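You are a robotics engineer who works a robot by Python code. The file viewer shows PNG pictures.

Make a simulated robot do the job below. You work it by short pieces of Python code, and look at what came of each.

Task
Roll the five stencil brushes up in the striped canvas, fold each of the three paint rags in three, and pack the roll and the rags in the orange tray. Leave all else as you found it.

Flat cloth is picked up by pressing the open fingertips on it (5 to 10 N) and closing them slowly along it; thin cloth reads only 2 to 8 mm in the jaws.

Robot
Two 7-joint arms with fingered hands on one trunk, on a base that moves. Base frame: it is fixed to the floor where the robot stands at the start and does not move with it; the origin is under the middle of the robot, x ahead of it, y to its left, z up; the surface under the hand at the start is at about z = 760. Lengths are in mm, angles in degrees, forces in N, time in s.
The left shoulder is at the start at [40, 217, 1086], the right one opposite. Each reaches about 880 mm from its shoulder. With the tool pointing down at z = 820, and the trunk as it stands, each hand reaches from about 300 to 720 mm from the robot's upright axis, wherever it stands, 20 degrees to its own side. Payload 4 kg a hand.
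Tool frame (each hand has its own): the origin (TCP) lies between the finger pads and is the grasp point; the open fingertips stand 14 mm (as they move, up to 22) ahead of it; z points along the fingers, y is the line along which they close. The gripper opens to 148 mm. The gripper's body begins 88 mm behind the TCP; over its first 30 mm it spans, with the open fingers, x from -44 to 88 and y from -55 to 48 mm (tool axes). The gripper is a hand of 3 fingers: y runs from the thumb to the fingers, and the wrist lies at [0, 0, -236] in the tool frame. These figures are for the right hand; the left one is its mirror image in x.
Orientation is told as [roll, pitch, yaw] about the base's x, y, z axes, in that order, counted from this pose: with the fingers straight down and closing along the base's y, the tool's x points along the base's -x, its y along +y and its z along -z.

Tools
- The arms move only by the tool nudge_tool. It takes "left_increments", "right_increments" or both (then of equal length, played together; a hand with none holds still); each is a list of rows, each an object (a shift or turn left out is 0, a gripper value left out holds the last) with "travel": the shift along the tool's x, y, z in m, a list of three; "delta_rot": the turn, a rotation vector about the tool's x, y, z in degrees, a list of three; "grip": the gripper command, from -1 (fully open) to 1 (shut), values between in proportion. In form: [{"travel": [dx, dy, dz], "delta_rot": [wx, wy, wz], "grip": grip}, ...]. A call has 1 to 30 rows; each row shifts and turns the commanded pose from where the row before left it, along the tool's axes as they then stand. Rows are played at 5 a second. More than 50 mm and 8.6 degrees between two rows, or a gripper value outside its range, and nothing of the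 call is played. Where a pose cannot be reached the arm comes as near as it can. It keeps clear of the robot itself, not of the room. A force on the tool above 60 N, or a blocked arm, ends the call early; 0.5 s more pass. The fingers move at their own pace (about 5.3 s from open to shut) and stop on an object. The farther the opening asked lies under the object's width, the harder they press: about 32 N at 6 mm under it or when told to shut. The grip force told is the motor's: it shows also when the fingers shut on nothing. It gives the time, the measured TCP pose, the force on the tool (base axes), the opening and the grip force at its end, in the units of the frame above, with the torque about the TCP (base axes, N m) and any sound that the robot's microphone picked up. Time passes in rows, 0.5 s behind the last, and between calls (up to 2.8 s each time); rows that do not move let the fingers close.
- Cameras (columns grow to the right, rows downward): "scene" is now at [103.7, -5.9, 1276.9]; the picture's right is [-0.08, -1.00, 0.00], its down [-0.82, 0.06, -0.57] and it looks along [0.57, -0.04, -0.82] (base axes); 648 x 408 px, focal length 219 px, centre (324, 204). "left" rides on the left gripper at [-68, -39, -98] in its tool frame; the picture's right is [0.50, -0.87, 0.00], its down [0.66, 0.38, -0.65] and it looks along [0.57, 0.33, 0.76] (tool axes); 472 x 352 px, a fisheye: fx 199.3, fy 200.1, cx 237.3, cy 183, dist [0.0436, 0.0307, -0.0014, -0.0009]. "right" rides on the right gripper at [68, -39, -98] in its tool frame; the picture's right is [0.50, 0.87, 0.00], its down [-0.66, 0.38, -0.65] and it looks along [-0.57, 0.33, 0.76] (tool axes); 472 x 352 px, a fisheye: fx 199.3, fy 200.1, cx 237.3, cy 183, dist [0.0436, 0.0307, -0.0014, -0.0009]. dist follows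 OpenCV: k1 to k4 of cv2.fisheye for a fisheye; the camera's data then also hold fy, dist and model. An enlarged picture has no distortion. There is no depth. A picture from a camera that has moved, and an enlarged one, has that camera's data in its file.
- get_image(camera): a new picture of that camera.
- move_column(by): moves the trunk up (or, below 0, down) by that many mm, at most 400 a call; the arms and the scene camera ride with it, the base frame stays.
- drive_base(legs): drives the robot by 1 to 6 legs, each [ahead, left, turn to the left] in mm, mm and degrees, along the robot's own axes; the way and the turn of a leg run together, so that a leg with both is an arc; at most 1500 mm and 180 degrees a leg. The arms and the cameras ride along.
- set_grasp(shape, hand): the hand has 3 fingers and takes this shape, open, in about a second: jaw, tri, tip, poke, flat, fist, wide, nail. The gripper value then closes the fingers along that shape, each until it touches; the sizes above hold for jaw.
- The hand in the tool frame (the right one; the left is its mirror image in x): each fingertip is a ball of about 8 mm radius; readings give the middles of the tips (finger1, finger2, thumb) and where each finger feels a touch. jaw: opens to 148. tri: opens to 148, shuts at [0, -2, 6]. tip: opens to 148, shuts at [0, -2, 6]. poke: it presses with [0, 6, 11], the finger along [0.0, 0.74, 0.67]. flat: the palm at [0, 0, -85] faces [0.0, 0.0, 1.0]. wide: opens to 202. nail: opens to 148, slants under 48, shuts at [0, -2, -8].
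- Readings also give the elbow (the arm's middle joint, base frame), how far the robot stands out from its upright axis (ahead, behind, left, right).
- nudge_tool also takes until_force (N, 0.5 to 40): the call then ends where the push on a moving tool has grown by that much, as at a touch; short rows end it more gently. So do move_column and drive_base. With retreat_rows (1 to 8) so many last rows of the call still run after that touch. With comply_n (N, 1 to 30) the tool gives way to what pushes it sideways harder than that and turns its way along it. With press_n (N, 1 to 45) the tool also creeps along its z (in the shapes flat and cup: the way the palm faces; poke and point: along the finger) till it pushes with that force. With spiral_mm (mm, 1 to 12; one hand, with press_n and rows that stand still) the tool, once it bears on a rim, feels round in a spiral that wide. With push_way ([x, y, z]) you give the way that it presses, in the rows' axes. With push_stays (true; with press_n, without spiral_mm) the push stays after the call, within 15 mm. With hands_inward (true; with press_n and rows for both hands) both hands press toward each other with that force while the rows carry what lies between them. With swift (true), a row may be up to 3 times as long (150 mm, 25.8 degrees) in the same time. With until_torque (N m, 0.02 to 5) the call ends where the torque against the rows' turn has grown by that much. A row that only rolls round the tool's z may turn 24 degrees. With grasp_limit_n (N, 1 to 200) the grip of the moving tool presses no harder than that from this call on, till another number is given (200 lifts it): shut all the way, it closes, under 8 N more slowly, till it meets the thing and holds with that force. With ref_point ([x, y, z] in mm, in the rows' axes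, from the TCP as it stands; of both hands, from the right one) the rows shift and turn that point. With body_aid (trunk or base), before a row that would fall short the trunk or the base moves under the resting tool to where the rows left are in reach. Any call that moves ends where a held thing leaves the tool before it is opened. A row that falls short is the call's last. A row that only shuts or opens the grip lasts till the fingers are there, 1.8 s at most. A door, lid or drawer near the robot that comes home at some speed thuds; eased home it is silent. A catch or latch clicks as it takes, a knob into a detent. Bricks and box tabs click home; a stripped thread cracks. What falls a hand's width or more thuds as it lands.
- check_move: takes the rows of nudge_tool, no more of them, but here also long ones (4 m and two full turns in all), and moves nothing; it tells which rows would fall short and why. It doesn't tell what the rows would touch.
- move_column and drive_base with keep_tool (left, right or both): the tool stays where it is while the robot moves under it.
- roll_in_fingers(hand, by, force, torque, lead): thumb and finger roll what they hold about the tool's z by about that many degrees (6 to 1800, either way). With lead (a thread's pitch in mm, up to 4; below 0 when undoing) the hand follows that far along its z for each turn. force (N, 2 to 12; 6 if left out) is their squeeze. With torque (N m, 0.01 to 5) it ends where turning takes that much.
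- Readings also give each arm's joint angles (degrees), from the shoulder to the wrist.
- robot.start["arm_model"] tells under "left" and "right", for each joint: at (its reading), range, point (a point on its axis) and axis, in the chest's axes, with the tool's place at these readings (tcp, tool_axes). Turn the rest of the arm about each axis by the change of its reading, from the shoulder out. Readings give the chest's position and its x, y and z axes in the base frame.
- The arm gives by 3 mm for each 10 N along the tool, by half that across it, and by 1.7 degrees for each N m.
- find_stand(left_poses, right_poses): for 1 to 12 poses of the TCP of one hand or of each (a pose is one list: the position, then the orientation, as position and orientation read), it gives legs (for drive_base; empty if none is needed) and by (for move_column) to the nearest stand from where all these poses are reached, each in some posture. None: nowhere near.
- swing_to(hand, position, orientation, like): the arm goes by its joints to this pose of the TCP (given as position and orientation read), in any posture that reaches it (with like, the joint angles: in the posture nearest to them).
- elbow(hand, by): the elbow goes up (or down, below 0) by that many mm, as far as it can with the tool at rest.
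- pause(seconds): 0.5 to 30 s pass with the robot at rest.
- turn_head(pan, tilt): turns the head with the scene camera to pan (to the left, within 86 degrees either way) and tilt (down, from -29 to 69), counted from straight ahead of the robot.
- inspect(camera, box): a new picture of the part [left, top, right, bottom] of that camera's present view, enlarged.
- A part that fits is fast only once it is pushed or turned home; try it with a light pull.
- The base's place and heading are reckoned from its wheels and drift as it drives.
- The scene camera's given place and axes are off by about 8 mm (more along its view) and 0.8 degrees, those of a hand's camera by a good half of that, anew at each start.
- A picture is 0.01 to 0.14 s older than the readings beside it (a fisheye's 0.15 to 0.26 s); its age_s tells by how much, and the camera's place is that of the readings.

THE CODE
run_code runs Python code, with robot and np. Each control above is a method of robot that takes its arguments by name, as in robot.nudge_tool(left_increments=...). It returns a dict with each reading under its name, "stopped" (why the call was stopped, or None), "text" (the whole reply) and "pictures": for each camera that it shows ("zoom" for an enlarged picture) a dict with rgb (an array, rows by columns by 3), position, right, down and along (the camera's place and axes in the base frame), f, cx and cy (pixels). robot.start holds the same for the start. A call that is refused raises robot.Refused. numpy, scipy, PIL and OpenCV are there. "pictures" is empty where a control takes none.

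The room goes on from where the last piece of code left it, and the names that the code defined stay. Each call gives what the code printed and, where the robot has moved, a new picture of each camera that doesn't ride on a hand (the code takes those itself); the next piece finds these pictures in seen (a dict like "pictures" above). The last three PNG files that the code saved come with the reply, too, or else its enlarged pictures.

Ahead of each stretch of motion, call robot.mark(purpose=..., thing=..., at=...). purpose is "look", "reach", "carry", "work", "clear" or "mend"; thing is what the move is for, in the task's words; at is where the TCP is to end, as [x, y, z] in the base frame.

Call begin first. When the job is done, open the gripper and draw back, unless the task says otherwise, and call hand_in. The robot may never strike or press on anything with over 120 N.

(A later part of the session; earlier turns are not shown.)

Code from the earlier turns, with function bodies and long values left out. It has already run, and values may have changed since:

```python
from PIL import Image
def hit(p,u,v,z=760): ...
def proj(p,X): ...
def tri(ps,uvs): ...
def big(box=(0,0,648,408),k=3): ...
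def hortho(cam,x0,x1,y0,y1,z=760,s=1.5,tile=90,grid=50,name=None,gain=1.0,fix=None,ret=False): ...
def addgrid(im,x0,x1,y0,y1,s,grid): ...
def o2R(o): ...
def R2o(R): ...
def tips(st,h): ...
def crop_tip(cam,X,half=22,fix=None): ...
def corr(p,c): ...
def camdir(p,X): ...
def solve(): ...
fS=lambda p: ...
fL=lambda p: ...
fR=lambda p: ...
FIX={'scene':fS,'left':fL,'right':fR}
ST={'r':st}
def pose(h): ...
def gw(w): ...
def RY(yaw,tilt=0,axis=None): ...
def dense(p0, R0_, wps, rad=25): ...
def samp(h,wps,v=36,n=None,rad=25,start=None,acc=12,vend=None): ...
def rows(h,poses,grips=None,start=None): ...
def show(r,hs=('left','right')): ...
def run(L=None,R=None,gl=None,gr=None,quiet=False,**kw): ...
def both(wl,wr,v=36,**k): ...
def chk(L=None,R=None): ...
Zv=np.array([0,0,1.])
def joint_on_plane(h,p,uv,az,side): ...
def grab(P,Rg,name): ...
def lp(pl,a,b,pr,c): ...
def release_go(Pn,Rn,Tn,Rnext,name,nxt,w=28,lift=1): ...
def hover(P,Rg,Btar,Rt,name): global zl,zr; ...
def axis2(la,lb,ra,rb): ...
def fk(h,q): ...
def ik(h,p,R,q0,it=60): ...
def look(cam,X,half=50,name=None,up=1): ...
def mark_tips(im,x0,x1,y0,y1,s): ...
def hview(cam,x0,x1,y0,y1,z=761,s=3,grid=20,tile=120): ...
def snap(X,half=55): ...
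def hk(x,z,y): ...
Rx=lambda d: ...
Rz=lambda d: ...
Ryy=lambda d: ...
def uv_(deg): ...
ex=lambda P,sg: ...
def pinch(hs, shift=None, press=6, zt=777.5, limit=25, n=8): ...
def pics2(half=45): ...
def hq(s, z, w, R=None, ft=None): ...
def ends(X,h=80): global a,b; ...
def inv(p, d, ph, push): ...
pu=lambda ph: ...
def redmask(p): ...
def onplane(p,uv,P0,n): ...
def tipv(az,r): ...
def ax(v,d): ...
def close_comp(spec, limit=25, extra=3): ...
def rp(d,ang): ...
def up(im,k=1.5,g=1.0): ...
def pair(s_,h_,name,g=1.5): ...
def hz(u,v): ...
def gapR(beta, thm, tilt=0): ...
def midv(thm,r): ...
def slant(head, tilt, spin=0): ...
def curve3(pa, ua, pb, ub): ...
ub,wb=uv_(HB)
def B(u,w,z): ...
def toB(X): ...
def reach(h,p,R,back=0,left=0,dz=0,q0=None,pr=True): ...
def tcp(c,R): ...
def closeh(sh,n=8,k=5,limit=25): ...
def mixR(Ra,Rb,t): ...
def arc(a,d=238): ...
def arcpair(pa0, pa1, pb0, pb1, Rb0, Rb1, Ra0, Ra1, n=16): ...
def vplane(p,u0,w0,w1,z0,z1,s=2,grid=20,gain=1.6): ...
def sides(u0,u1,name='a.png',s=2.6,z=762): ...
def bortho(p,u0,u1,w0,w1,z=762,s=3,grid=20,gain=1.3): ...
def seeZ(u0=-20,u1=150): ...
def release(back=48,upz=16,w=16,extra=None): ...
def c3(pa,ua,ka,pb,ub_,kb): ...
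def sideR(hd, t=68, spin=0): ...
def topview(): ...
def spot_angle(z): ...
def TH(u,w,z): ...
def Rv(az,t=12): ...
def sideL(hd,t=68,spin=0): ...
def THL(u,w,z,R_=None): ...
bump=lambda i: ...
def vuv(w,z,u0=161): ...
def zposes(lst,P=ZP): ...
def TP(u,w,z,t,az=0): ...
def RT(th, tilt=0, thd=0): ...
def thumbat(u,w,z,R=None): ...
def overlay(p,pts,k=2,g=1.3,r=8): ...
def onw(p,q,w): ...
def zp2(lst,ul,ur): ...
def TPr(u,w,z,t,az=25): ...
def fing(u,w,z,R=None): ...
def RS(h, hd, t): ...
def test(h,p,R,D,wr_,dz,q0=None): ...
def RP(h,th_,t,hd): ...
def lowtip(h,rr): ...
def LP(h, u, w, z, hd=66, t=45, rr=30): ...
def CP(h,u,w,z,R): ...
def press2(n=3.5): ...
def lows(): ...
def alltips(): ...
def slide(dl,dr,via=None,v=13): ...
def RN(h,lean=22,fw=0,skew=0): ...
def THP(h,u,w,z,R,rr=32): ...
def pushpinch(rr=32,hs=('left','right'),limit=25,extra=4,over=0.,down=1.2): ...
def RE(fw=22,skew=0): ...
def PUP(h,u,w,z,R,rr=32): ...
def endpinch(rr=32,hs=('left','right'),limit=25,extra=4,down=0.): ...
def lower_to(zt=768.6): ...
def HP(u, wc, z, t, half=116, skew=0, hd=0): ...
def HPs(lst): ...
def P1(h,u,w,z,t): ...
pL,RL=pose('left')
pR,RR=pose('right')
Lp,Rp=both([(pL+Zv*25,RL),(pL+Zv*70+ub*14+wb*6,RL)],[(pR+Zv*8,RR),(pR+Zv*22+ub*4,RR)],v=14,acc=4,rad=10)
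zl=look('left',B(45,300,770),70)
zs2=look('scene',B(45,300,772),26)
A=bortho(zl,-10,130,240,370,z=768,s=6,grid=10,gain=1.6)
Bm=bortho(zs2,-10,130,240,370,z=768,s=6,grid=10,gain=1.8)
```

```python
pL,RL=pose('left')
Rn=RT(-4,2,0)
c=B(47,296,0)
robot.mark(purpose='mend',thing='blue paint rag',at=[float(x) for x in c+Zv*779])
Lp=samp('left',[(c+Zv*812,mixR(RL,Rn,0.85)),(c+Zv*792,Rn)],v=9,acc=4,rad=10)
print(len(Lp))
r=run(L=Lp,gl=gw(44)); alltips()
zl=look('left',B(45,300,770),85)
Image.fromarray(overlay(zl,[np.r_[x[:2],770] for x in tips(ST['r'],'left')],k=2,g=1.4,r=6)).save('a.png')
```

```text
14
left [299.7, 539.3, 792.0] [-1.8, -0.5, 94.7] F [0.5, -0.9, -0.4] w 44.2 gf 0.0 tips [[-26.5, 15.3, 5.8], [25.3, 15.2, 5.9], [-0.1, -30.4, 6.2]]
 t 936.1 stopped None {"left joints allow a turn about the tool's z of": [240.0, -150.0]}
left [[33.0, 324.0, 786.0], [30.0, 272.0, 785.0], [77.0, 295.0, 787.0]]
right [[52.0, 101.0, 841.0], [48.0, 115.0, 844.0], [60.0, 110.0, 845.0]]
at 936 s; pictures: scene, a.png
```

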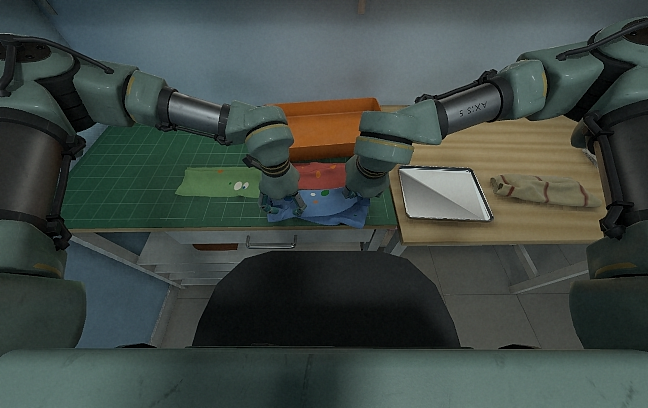

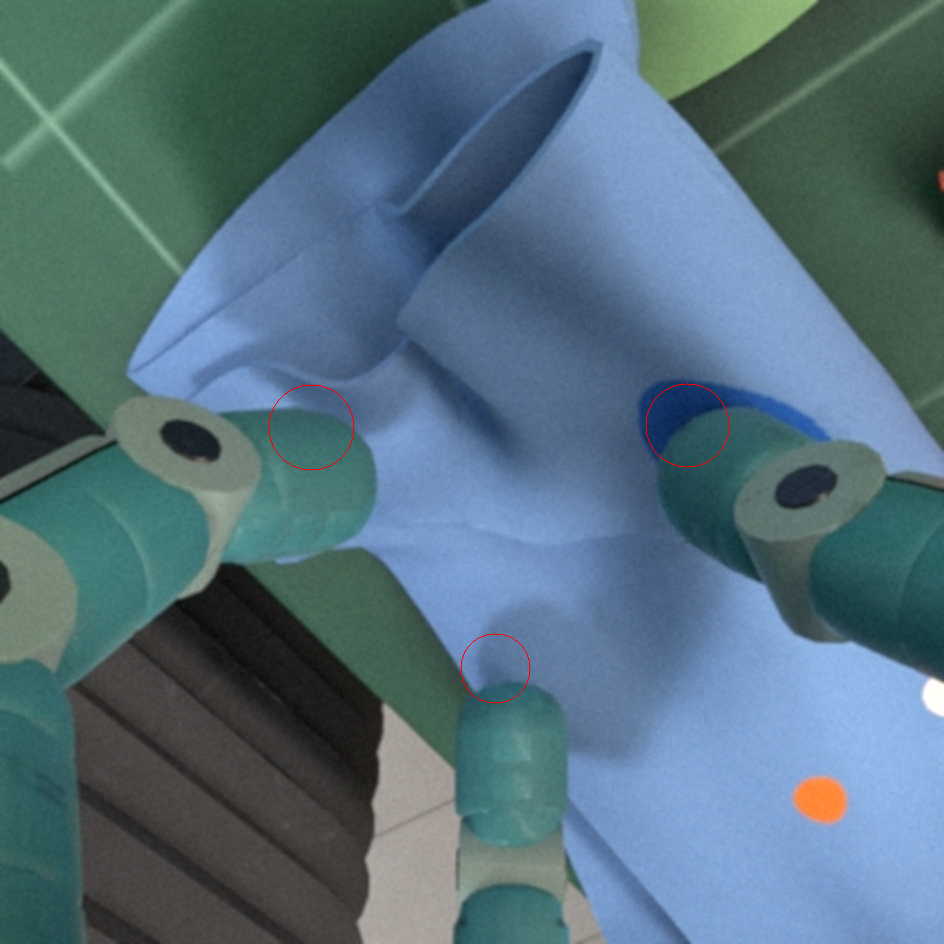

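```python
pL,RL=pose('left')
c=B(49.5,294,0)
robot.mark(purpose='work',thing='blue paint rag',at=[float(x) for x in c+Zv*779])
Lp=samp('left',[(c+Zv*786,RL),(c+Zv*780.5,RL)],v=4,acc=2.5,rad=4)
r=run(L=Lp,gl=gw(52),quiet=True)
r=robot.nudge_tool(left_increments=[{'travel':[0,0,0.0005]},{},{},{}],press_n=8); ST['r']=r; show(r,['left']); alltips()
r=robot.nudge_tool(left_increments=[{'grip':1} for i in range(6)],grasp_limit_n=25,press_n=7); ST['r']=r; show(r,['left']); alltips()
zl=look('left',B(45,295,775),85)
Image.fromarray(up(zl['rgb'],2.2,1.4)).save('a.png')
zs2=look('scene',B(45,300,782),30)
Image.fromarray(up(zs2['rgb'],1.6,1.7)).save('c.png')
```

```text
left [303.5, 536.1, 778.6] [-1.8, -0.4, 94.7] F [0.0, -1.6, 8.9] w 52.6 gf 0.1 tips [[-29.6, 17.0, 5.8], [28.3, 16.8, 4.9], [0.6, -33.6, 5.2]]
 t 938.5 stopped None {'left_mean force': [-0.1, -1.43, 8.47], 'right_mean force': [-0.32, -1.79, 0.05], "left joints allow a turn about the tool's z of": [240.0, -140.0]}
left [[35.0, 324.0, 772.0], [31.0, 266.0, 773.0], [83.0, 290.0, 774.0]]
right [[52.0, 101.0, 841.0], [48.0, 115.0, 844.0], [61.0, 110.0, 845.0]]
left [303.9, 535.8, 776.9] [-1.9, -0.2, 94.5] F [0.3, -2.6, 7.2] w 11.6 gf 24.4 tips [[-15.0, 10.0, 1.5], [14.3, 9.9, 3.9], [1.1, 0.9, 2.6]]
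 t 942.7 stopped None {'left_mean force': [0.13, -2.88, 6.68], 'right_mean force': [-0.86, -0.9, -0.1], "left joints allow a turn about the tool's z of": [240.0, -140.0]}
left [[41.0, 308.0, 775.0], [39.0, 279.0, 773.0], [49.0, 292.0, 774.0]]
right [[52.0, 102.0, 841.0], [48.0, 115.0, 844.0], [61.0, 110.0, 845.0]]
at 943 s; pictures: scene, a.png, c.png
```

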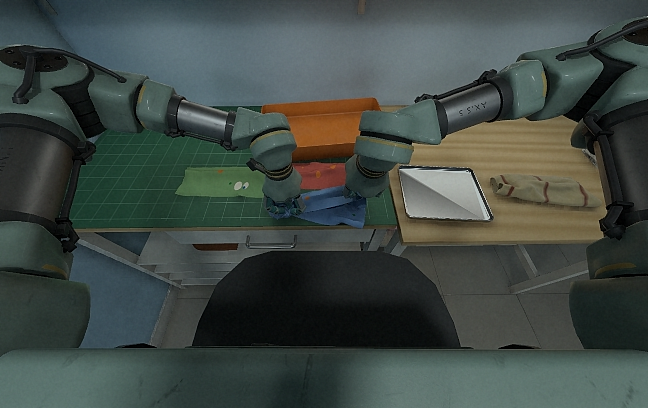

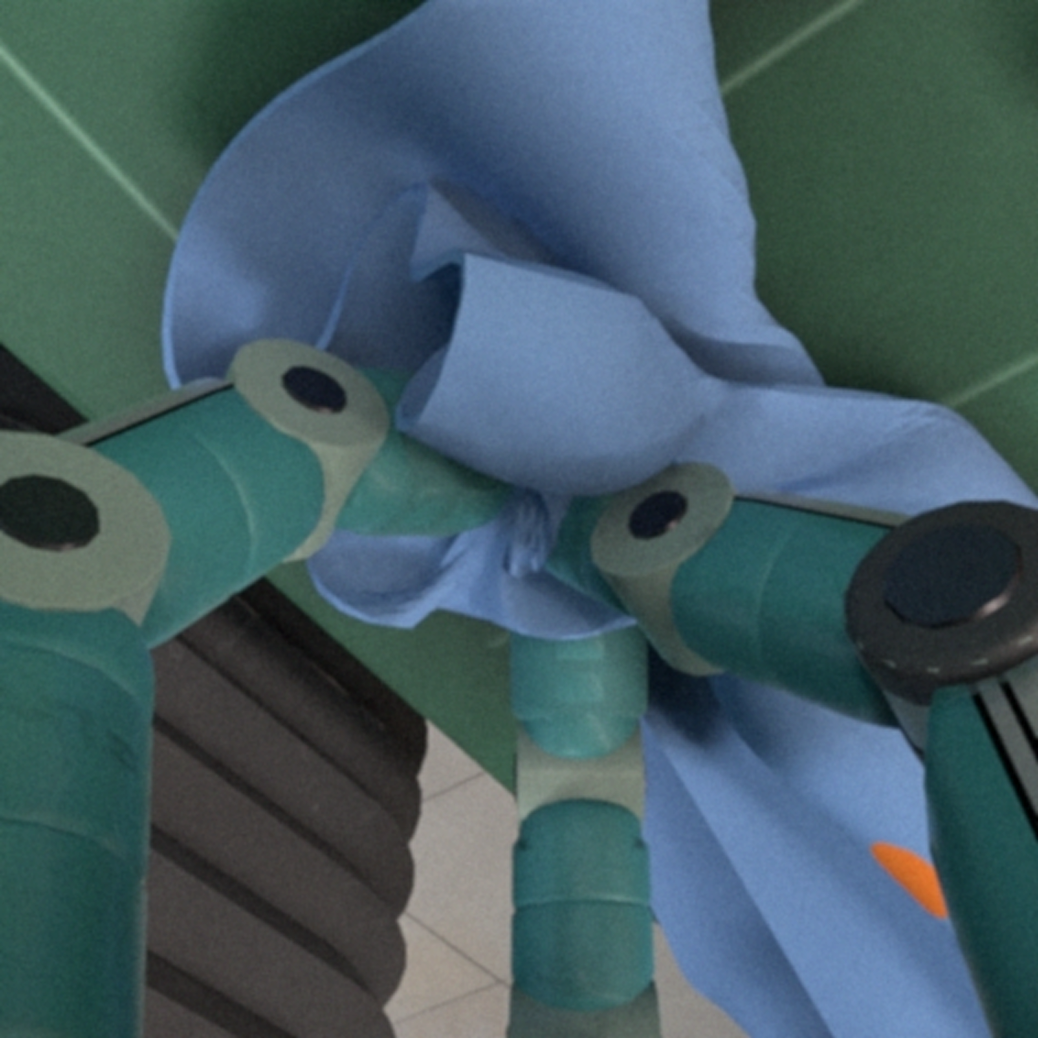

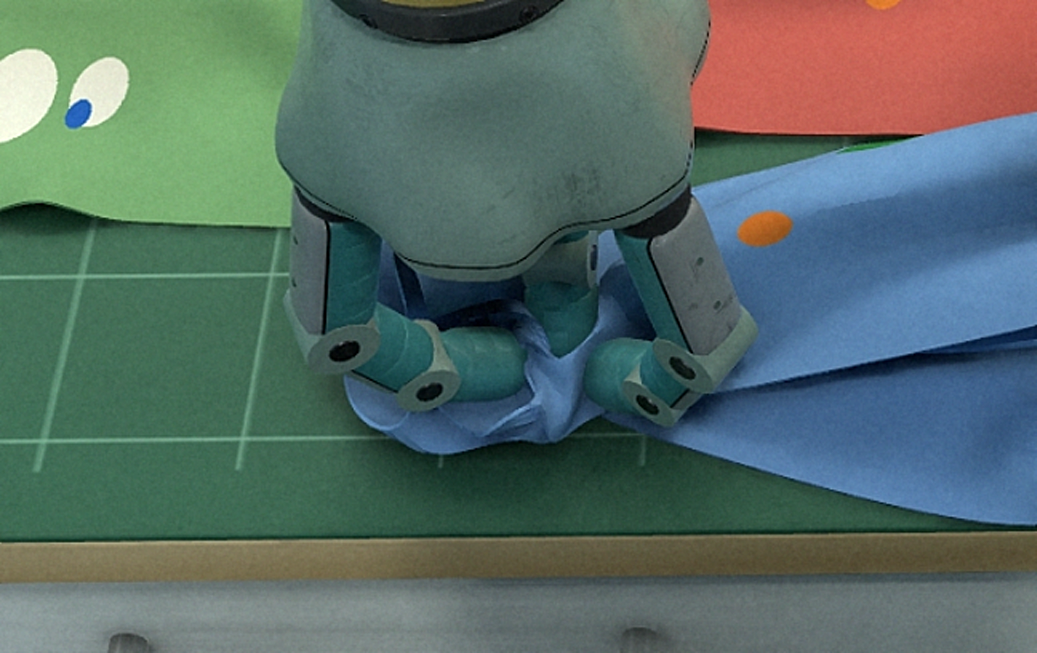

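```python
pL,RL=pose('left'); pR,RR=pose('right')
Rn=RT(0,15,0)
robot.mark(purpose='carry',thing='blue paint rag',at=[float(x) for x in B(62,300,905)])
Lp,Rp=both([(pL+Zv*28,RL),(B(62,302,905),Rn)],[(pR+Zv*8,RR),(B(60,106,915),RR)],v=18,acc=5,rad=15)
r=run(Lp,Rp); alltips()
zl=look('left',B(60,300,870),100)
Image.fromarray(up(zl['rgb'],2.2,1.4)).save('a.png')
zs2=look('scene',B(50,220,840),55)
Image.fromarray(up(zs2['rgb'],1.8,1.7)).save('c.png')
```

```text
left [314.1, 547.2, 901.7] [-15.0, -0.1, 98.2] F [0.1, -2.3, -1.9] w 11.2 gf 24.8 tips [[-15.0, 10.0, 1.5], [14.3, 9.9, 3.9], [1.1, 0.9, 2.6]]
right [341.1, 352.8, 915.2] [-20.1, 0.1, 98.4] F [0.1, -0.7, 0.3] w 0.0 gf 24.9 tips [[8.9, 2.6, 7.0], [-4.9, 5.8, 3.6], [0.2, -6.6, 7.0]]
 t 945.7 stopped None {"left joints allow a turn about the tool's z of": [250.0, -140.0], "right joints allow a turn about the tool's z of": [130.0, -260.0]}
left [[52.0, 317.0, 898.0], [53.0, 288.0, 895.0], [61.0, 301.0, 899.0]]
right [[60.0, 97.0, 908.0], [56.0, 111.0, 910.0], [69.0, 106.0, 911.0]]
at 946 s; pictures: scene, a.png, c.png
```

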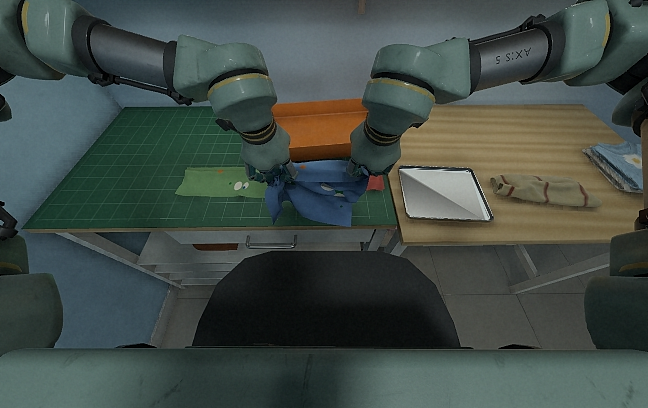

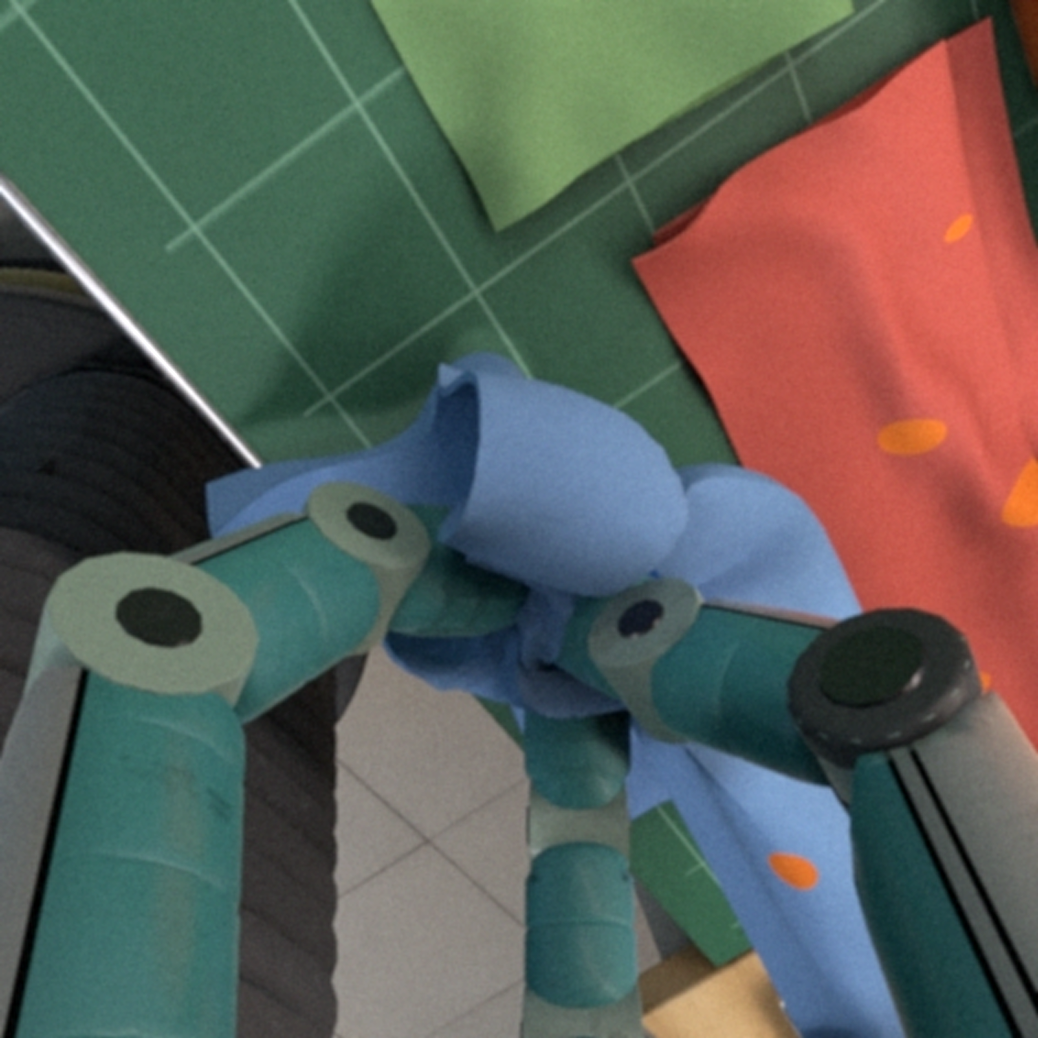

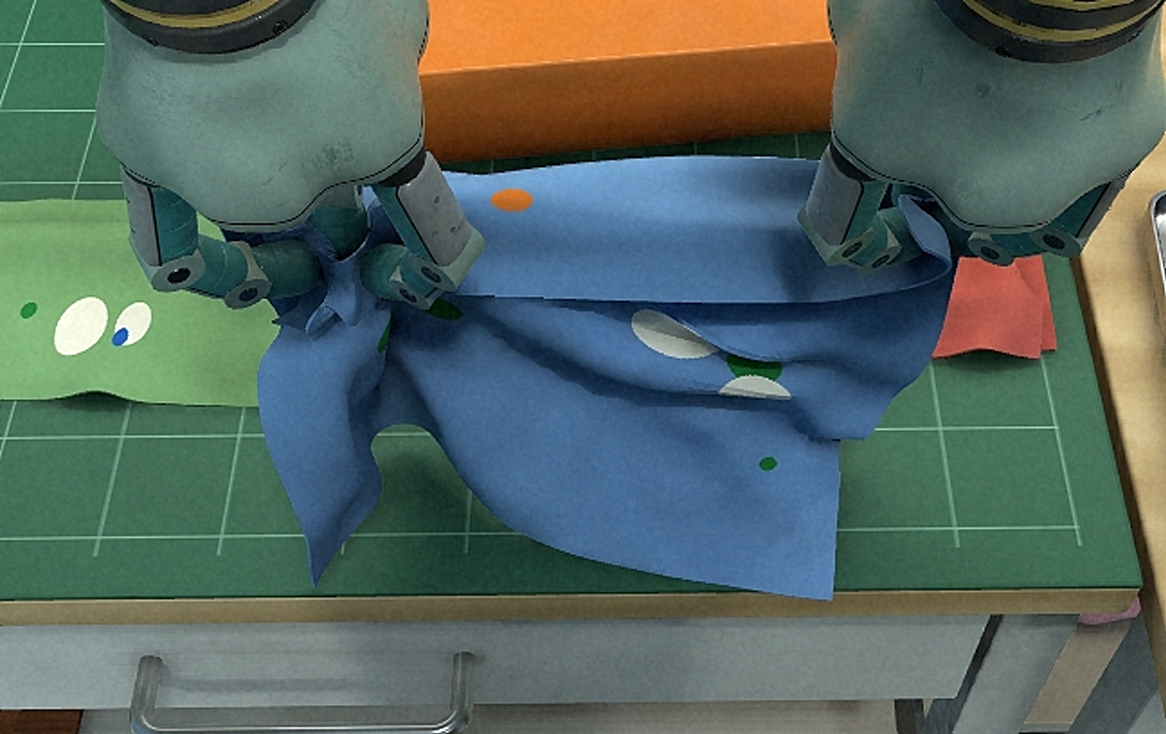

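```python
zs2=look('scene',B(40,220,830),55)
pl_=FIX['left'](robot.get_image(camera='left')['pictures']['left']); pr_=FIX['right'](robot.get_image(camera='right')['pictures']['right'])
zl=look('left',B(40,300,830),110); zr=look('right',B(30,130,830),110)
Image.fromarray(np.hstack([up(zl['rgb'],1.7,1.4),up(zr['rgb'],1.7,1.4)])).save('a.png')
Image.fromarray(vplane(zs2,45,60,380,720,930,s=3.4,gain=1.8)).save('b.png')
Image.fromarray(up(zs2['rgb'],1.8,1.7)).save('c.png')
print(zl['rgb'].shape, zs2['rgb'].shape)
```

```text
(472, 472, 3) (408, 648, 3)
at 946 s; pictures: a.png, b.png, c.png
```

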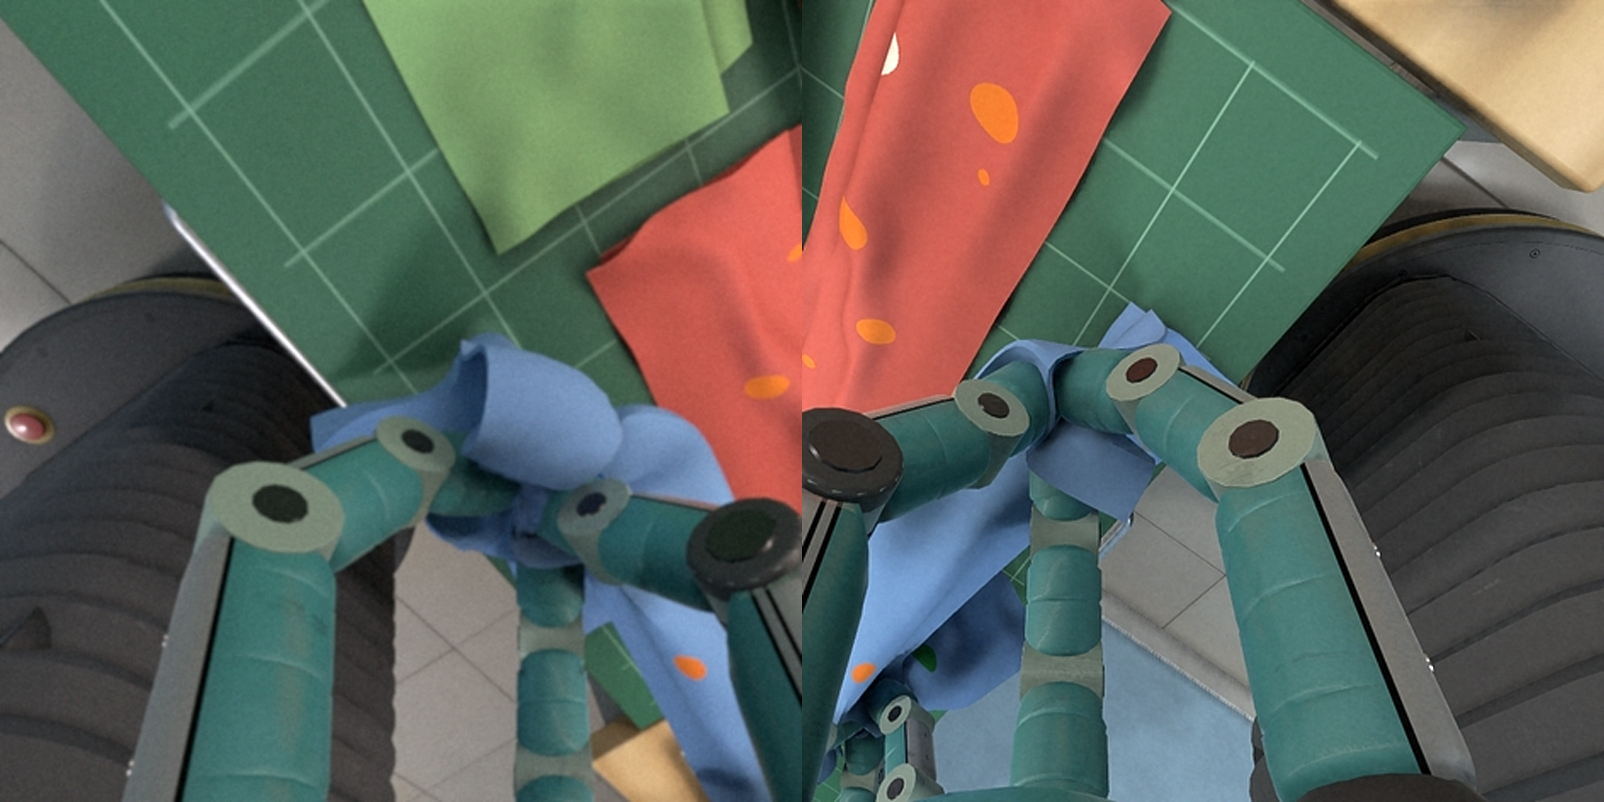

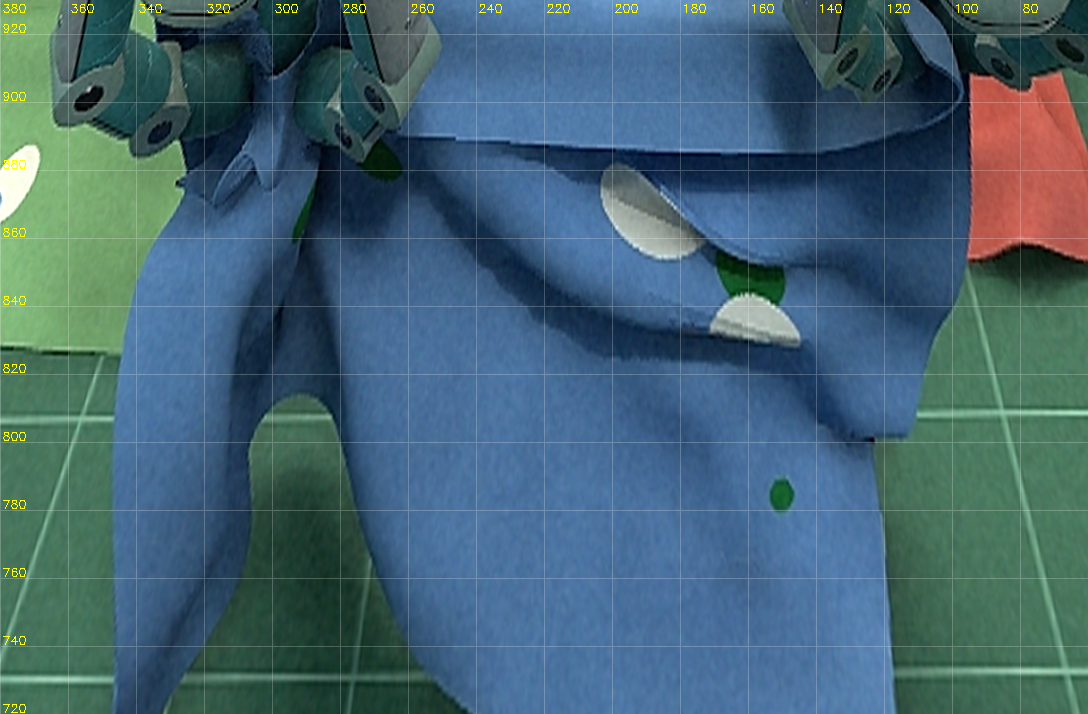

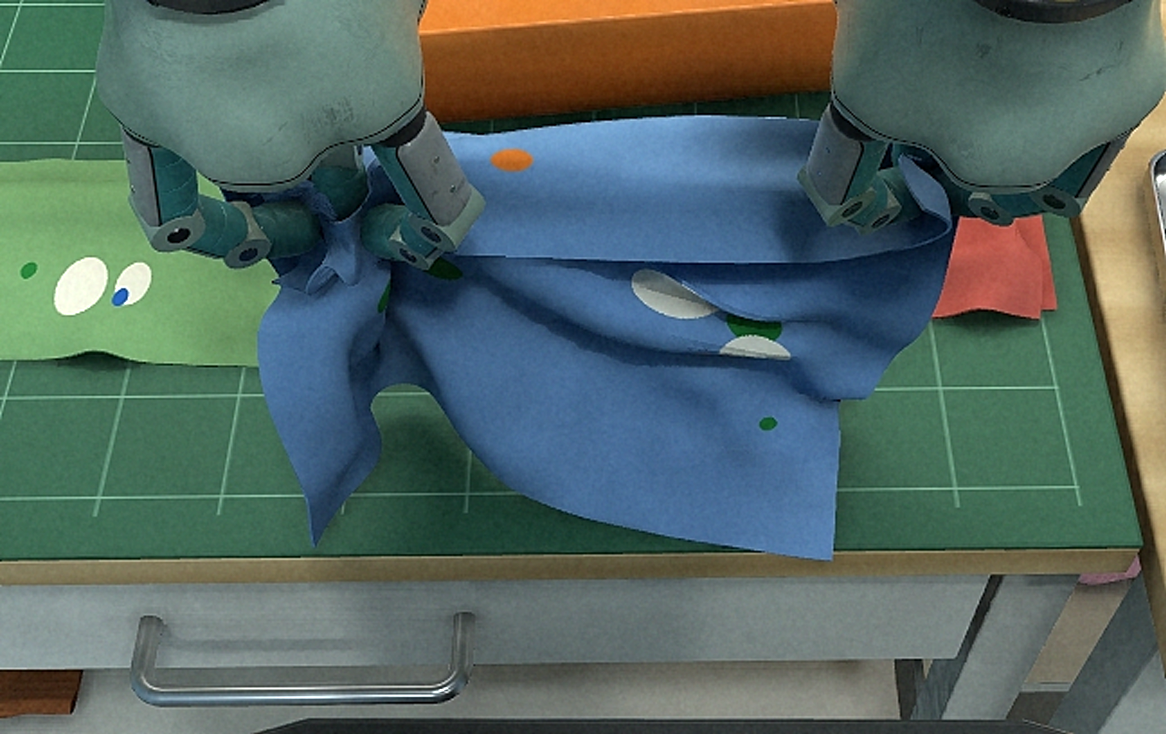

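```python
X,e=tri([zl,zs2],[np.array([313,415])/1.7,np.array([316,545])/1.8]); print('BL',toB(X).round(),e)
for nm,uv in [('BR',(832,560)),('bottom edge',(600,522)),('bottom edge2',(500,480)),('side',(838,402))]:
    print(nm,[toB(hit(zs2,uv[0]/1.8,uv[1]/1.8,z)).round() for z in (762,780)])
```

```text
BL [ -6. 325. 779.] [array([-0.5, -0.2]), array([ 0.4, -0.2])]
BR [array([ -5., 126., 762.]), array([-15., 128., 780.])]
bottom edge [array([ 13., 217., 762.]), array([  3., 217., 780.])]
bottom edge2 [array([ 33., 258., 762.]), array([ 22., 256., 780.])]
side [array([ 70., 118., 762.]), array([ 58., 121., 780.])]
at 946 s; pictures: none, as the robot has not moved
```

```python
pL,RL=pose('left'); pR,RR=pose('right')
robot.mark(purpose='mend',thing='blue paint rag',at=[float(x) for x in B(158,304,803)])
wl=[(B(98,304,899),RL),(B(135,304,858),RL),(B(158,304,803),RL)]
wr=[(B(143,106,947),RR),(B(172,106,880),RR),(B(182,106,815),RR)]
Lp,Rp=both(wl,wr,v=18,acc=5,rad=20)
t=chk(Lp,Rp)
if 'every row' in t:
    r=run(Lp,Rp); alltips()
zs2=look('scene',B(70,220,780),50)
Image.fromarray(up(zs2['rgb'],1.8,1.7)).save('c.png')
Image.fromarray(bortho(zs2,-20,160,70,390,z=764,s=4,grid=10,gain=1.8)).save('a.png')
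```

```text
every row is in reach
left fingertips at the last pose, as now bent (base frame): [[398.0, 577.0, 798.0], [403.0, 548.0, 796.0], [409.0, 563.0, 800.0]]
right fingertips at the last pose, as now bent (base frame): [[463.0, 361.0, 808.0], [457.0, 374.0, 810.0], [471.0, 371.0, 811.0]]
left [409.2, 563.3, 803.3] [-15.1, 0.0, 98.2] F [0.2, -3.2, -0.5] w 11.2 gf 25.0 tips [[-15.0, 10.0, 1.5], [14.3, 9.9, 3.9], [1.1, 0.9, 2.6]]
right [461.4, 370.9, 815.3] [-20.1, 0.0, 98.4] F [-0.8, 0.1, 1.0] w 0.0 gf 25.6 tips [[8.9, 2.6, 7.0], [-4.9, 5.8, 3.6], [0.2, -6.6, 7.0]]
 t 949.8 stopped None {"left joints allow a turn about the tool's z of": [240.0, -140.0], "right joints allow a turn about the tool's z of": [140.0, -250.0]}
left [[149.0, 320.0, 799.0], [150.0, 290.0, 797.0], [158.0, 303.0, 801.0]]
right [[182.0, 98.0, 808.0], [178.0, 112.0, 810.0], [190.0, 106.0, 811.0]]
at 950 s; pictures: scene, c.png, a.png
```

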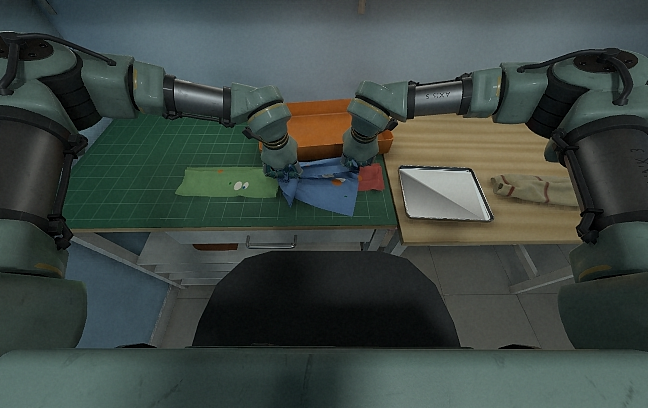

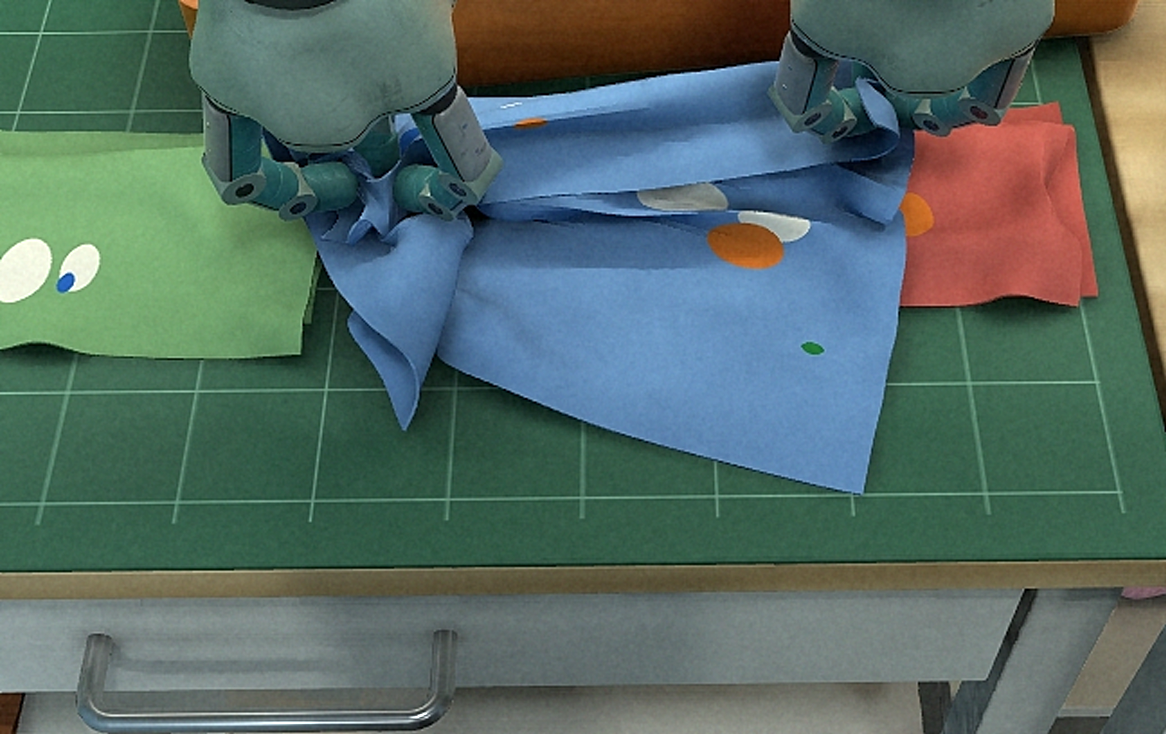

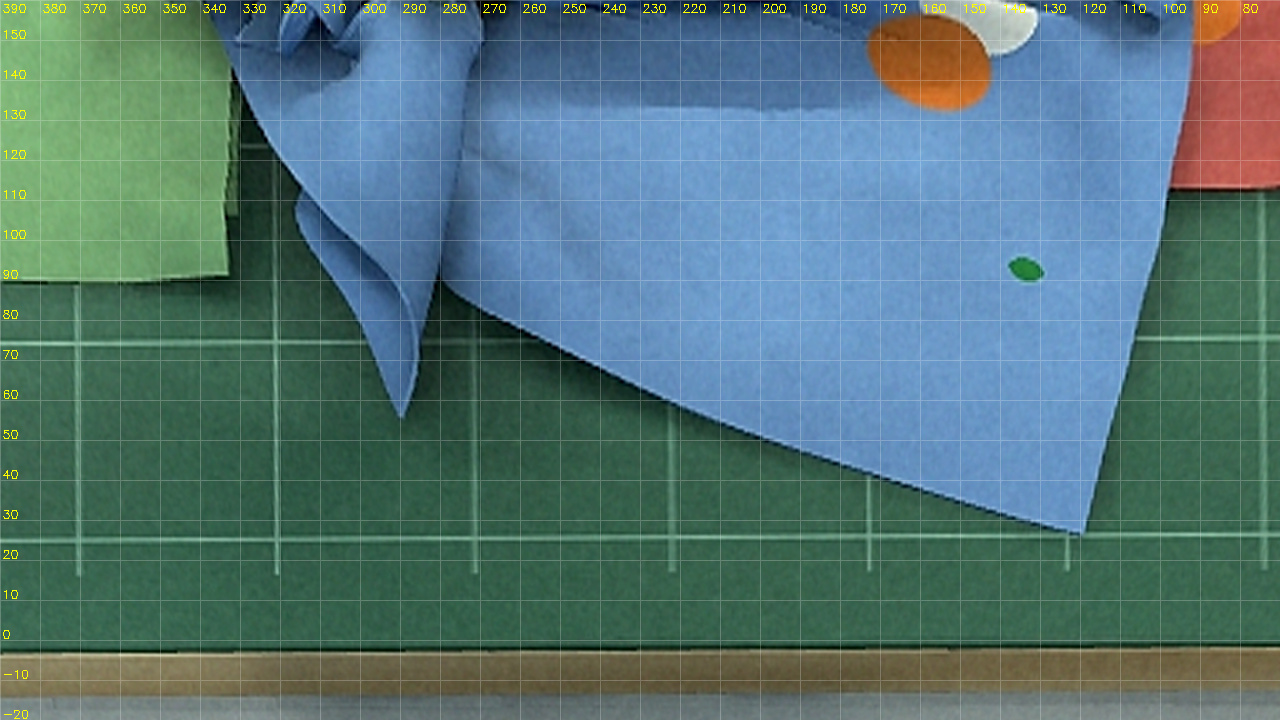

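```python
pL,RL=pose('left'); pR,RR=pose('right')
robot.mark(purpose='reach',thing='blue paint rag',at=[float(x) for x in B(80,297,815)])
RLn=RT(-18,18,-18); RRn=RT(-14,2,-14)
L0=[(pL+Zv*1.0*(i+1),RL) for i in range(4)]; R0=[(pR+Zv*1.0*(i+1),RR) for i in range(4)]
wl=[(pL+Zv*42-ub*5,RL),(B(105,300,848),mixR(RL,RLn,.7)),(B(78,297,822),RLn)]
wr=[(pR+Zv*38-ub*10,RR),(B(100,135,850),mixR(RR,RRn,.7)),(B(61,146,812),RRn)]
n=max(len(samp('left',wl,v=18,acc=5,rad=18,start=L0[-1])),len(samp('right',wr,v=18,acc=5,rad=18,start=R0[-1])))
Lp=L0+samp('left',wl,v=18,acc=5,rad=18,start=L0[-1],n=n); Rp=R0+samp('right',wr,v=18,acc=5,rad=18,start=R0[-1],n=n)
t=chk(Lp,Rp)
if 'every row' in t:
    r=run(Lp,Rp,gl=gw(38),gr=gw(44)); alltips()
zs2=look('scene',B(70,220,780),50)
Image.fromarray(up(zs2['rgb'],1.8,1.7)).save('c.png')
zl=look('left',B(80,297,768),80); zr=look('right',B(60,146,765),80)
Image.fromarray(np.hstack([overlay(zl,[np.r_[x[:2],768] for x in tips(ST['r'],'left')],k=1.7,g=1.4,r=6),overlay(zr,[np.r_[x[:2],765] for x in tips(ST['r'],'right')],k=1.7,g=1.4,r=6)])).save('a.png')
Image.fromarray(np.hstack([bortho(zl,20,150,240,360,z=764,s=6,grid=10,gain=1.6),bortho(zr,10,140,90,210,z=762,s=6,grid=10,gain=1.6)])).save('b.png')
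```

```text
every row is in reach
left fingertips at the last pose, as now bent (base frame): [[325.0, 560.0, 817.0], [321.0, 532.0, 815.0], [331.0, 544.0, 819.0]]
right fingertips at the last pose, as now bent (base frame): [[333.0, 383.0, 805.0], [331.0, 397.0, 808.0], [343.0, 391.0, 805.0]]
left [330.9, 544.7, 822.2] [-17.8, 0.0, 80.6] F [-0.4, -0.8, -0.7] w 37.0 gf 0.1 tips [[-23.2, 13.3, 5.9], [24.1, 14.0, 6.0], [-0.6, -26.8, 6.0]]
right [335.4, 391.6, 811.8] [-1.9, 0.2, 84.5] F [-0.5, -1.1, -0.5] w 45.2 gf 0.1 tips [[26.3, 15.4, 6.1], [-25.9, 14.9, 6.3], [0.1, -30.5, 6.3]]
 t 953.9 stopped None {"left joints allow a turn about the tool's z of": [260.0, -150.0], "right joints allow a turn about the tool's z of": [130.0, -250.0]}
left [[75.0, 323.0, 813.0], [60.0, 278.0, 812.0], [104.0, 290.0, 825.0]]
right [[39.0, 123.0, 805.0], [52.0, 174.0, 805.0], [90.0, 138.0, 807.0]]
at 954 s; pictures: scene, c.png, a.png, b.png
```

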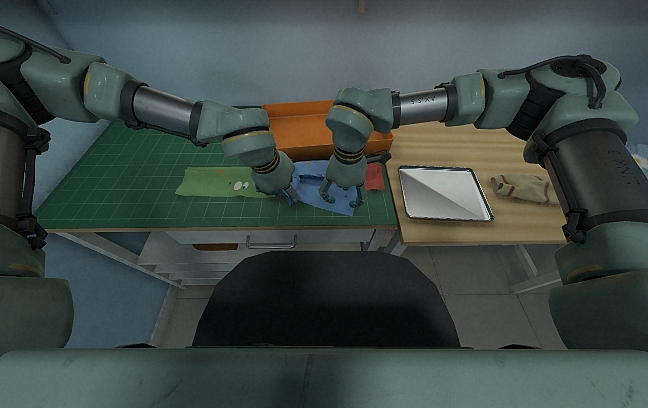

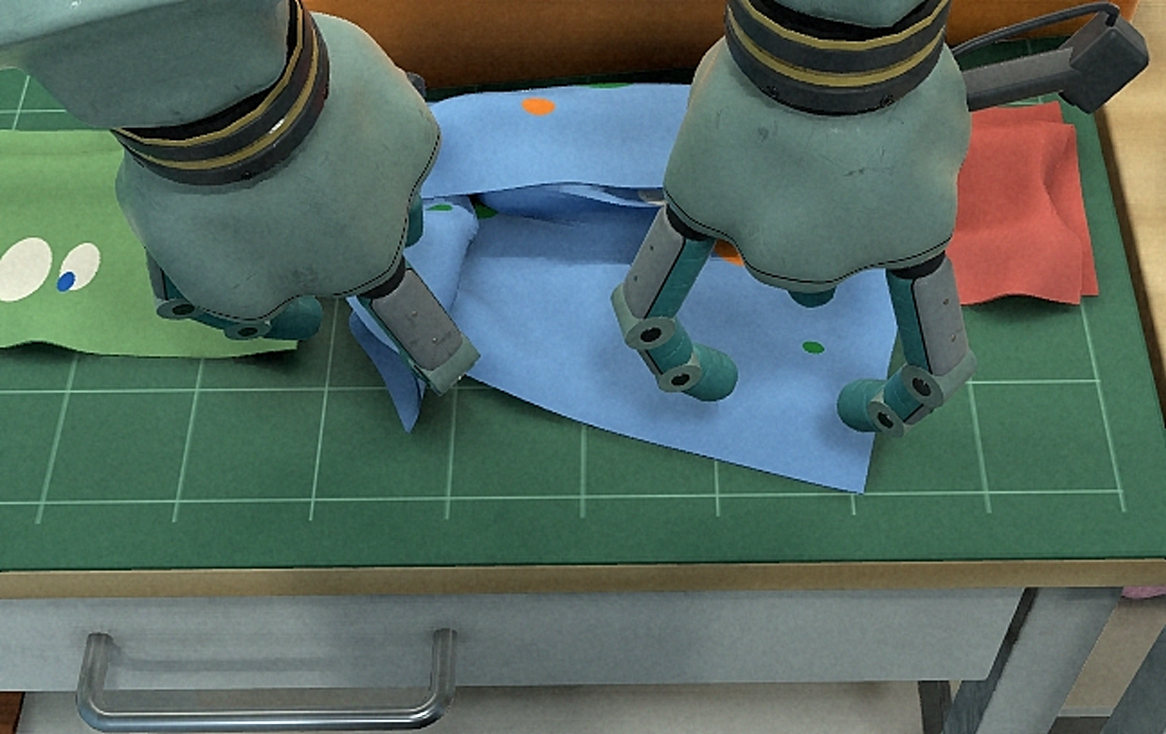

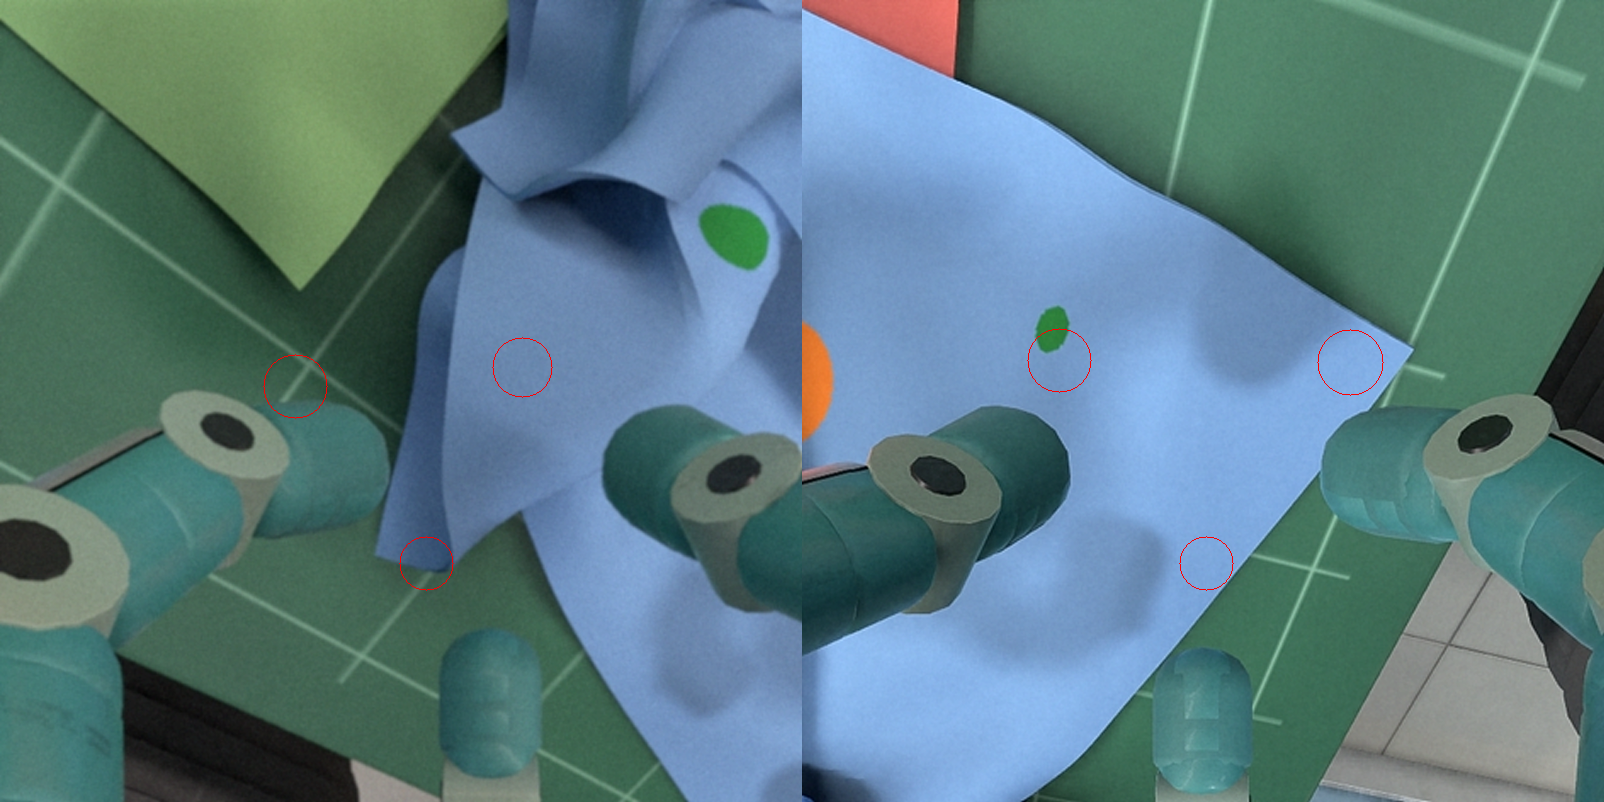

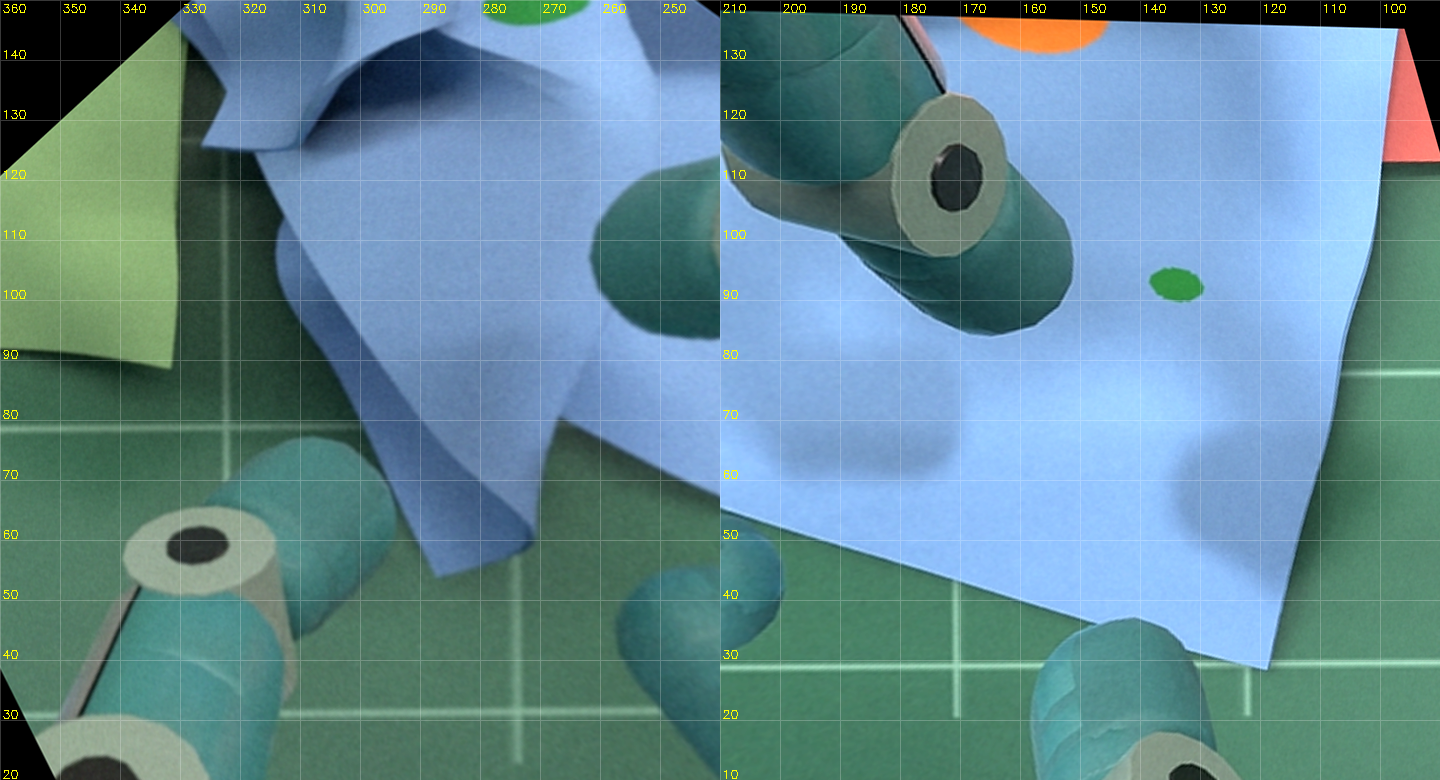

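```python
pL,RL=pose('left'); pR,RR=pose('right')
RLn=RT(-18,24,-18)
mid=(tipv(30,27)+tipv(150,27))/2
tl=B(79,291,772)-RLn@mid
tr_=B(63,146,778)
robot.mark(purpose='reach',thing='blue paint rag',at=[float(x) for x in tl])
Lp,Rp=both([(tl+Zv*24,RLn),(tl,RLn)],[(tr_+Zv*18,RR),(tr_,RR)],v=9,acc=3,rad=8)
r=run(Lp,Rp,quiet=True)
r=press2(5.5); alltips()
zl=look('left',B(80,291,772),80)
Image.fromarray(up(zl['rgb'],2,1.4)).save('a.png')
zs2=look('scene',B(75,290,775),28)
Image.fromarray(up(zs2['rgb'],1.6,1.7)).save('c.png')
```

```text
pressed [-2.7, -0.4, 2.7] [-2.1, -0.8, 7.9] (array([ 86.6, 312. , 770. ]), array([ 42.2, 124.2, 769.8])) None
left [[87.0, 312.0, 770.0], [72.0, 268.0, 770.0], [114.0, 279.0, 787.0]]
right [[42.0, 124.0, 770.0], [55.0, 175.0, 769.0], [93.0, 139.0, 771.0]]
at 958 s; pictures: scene, a.png, c.png
```

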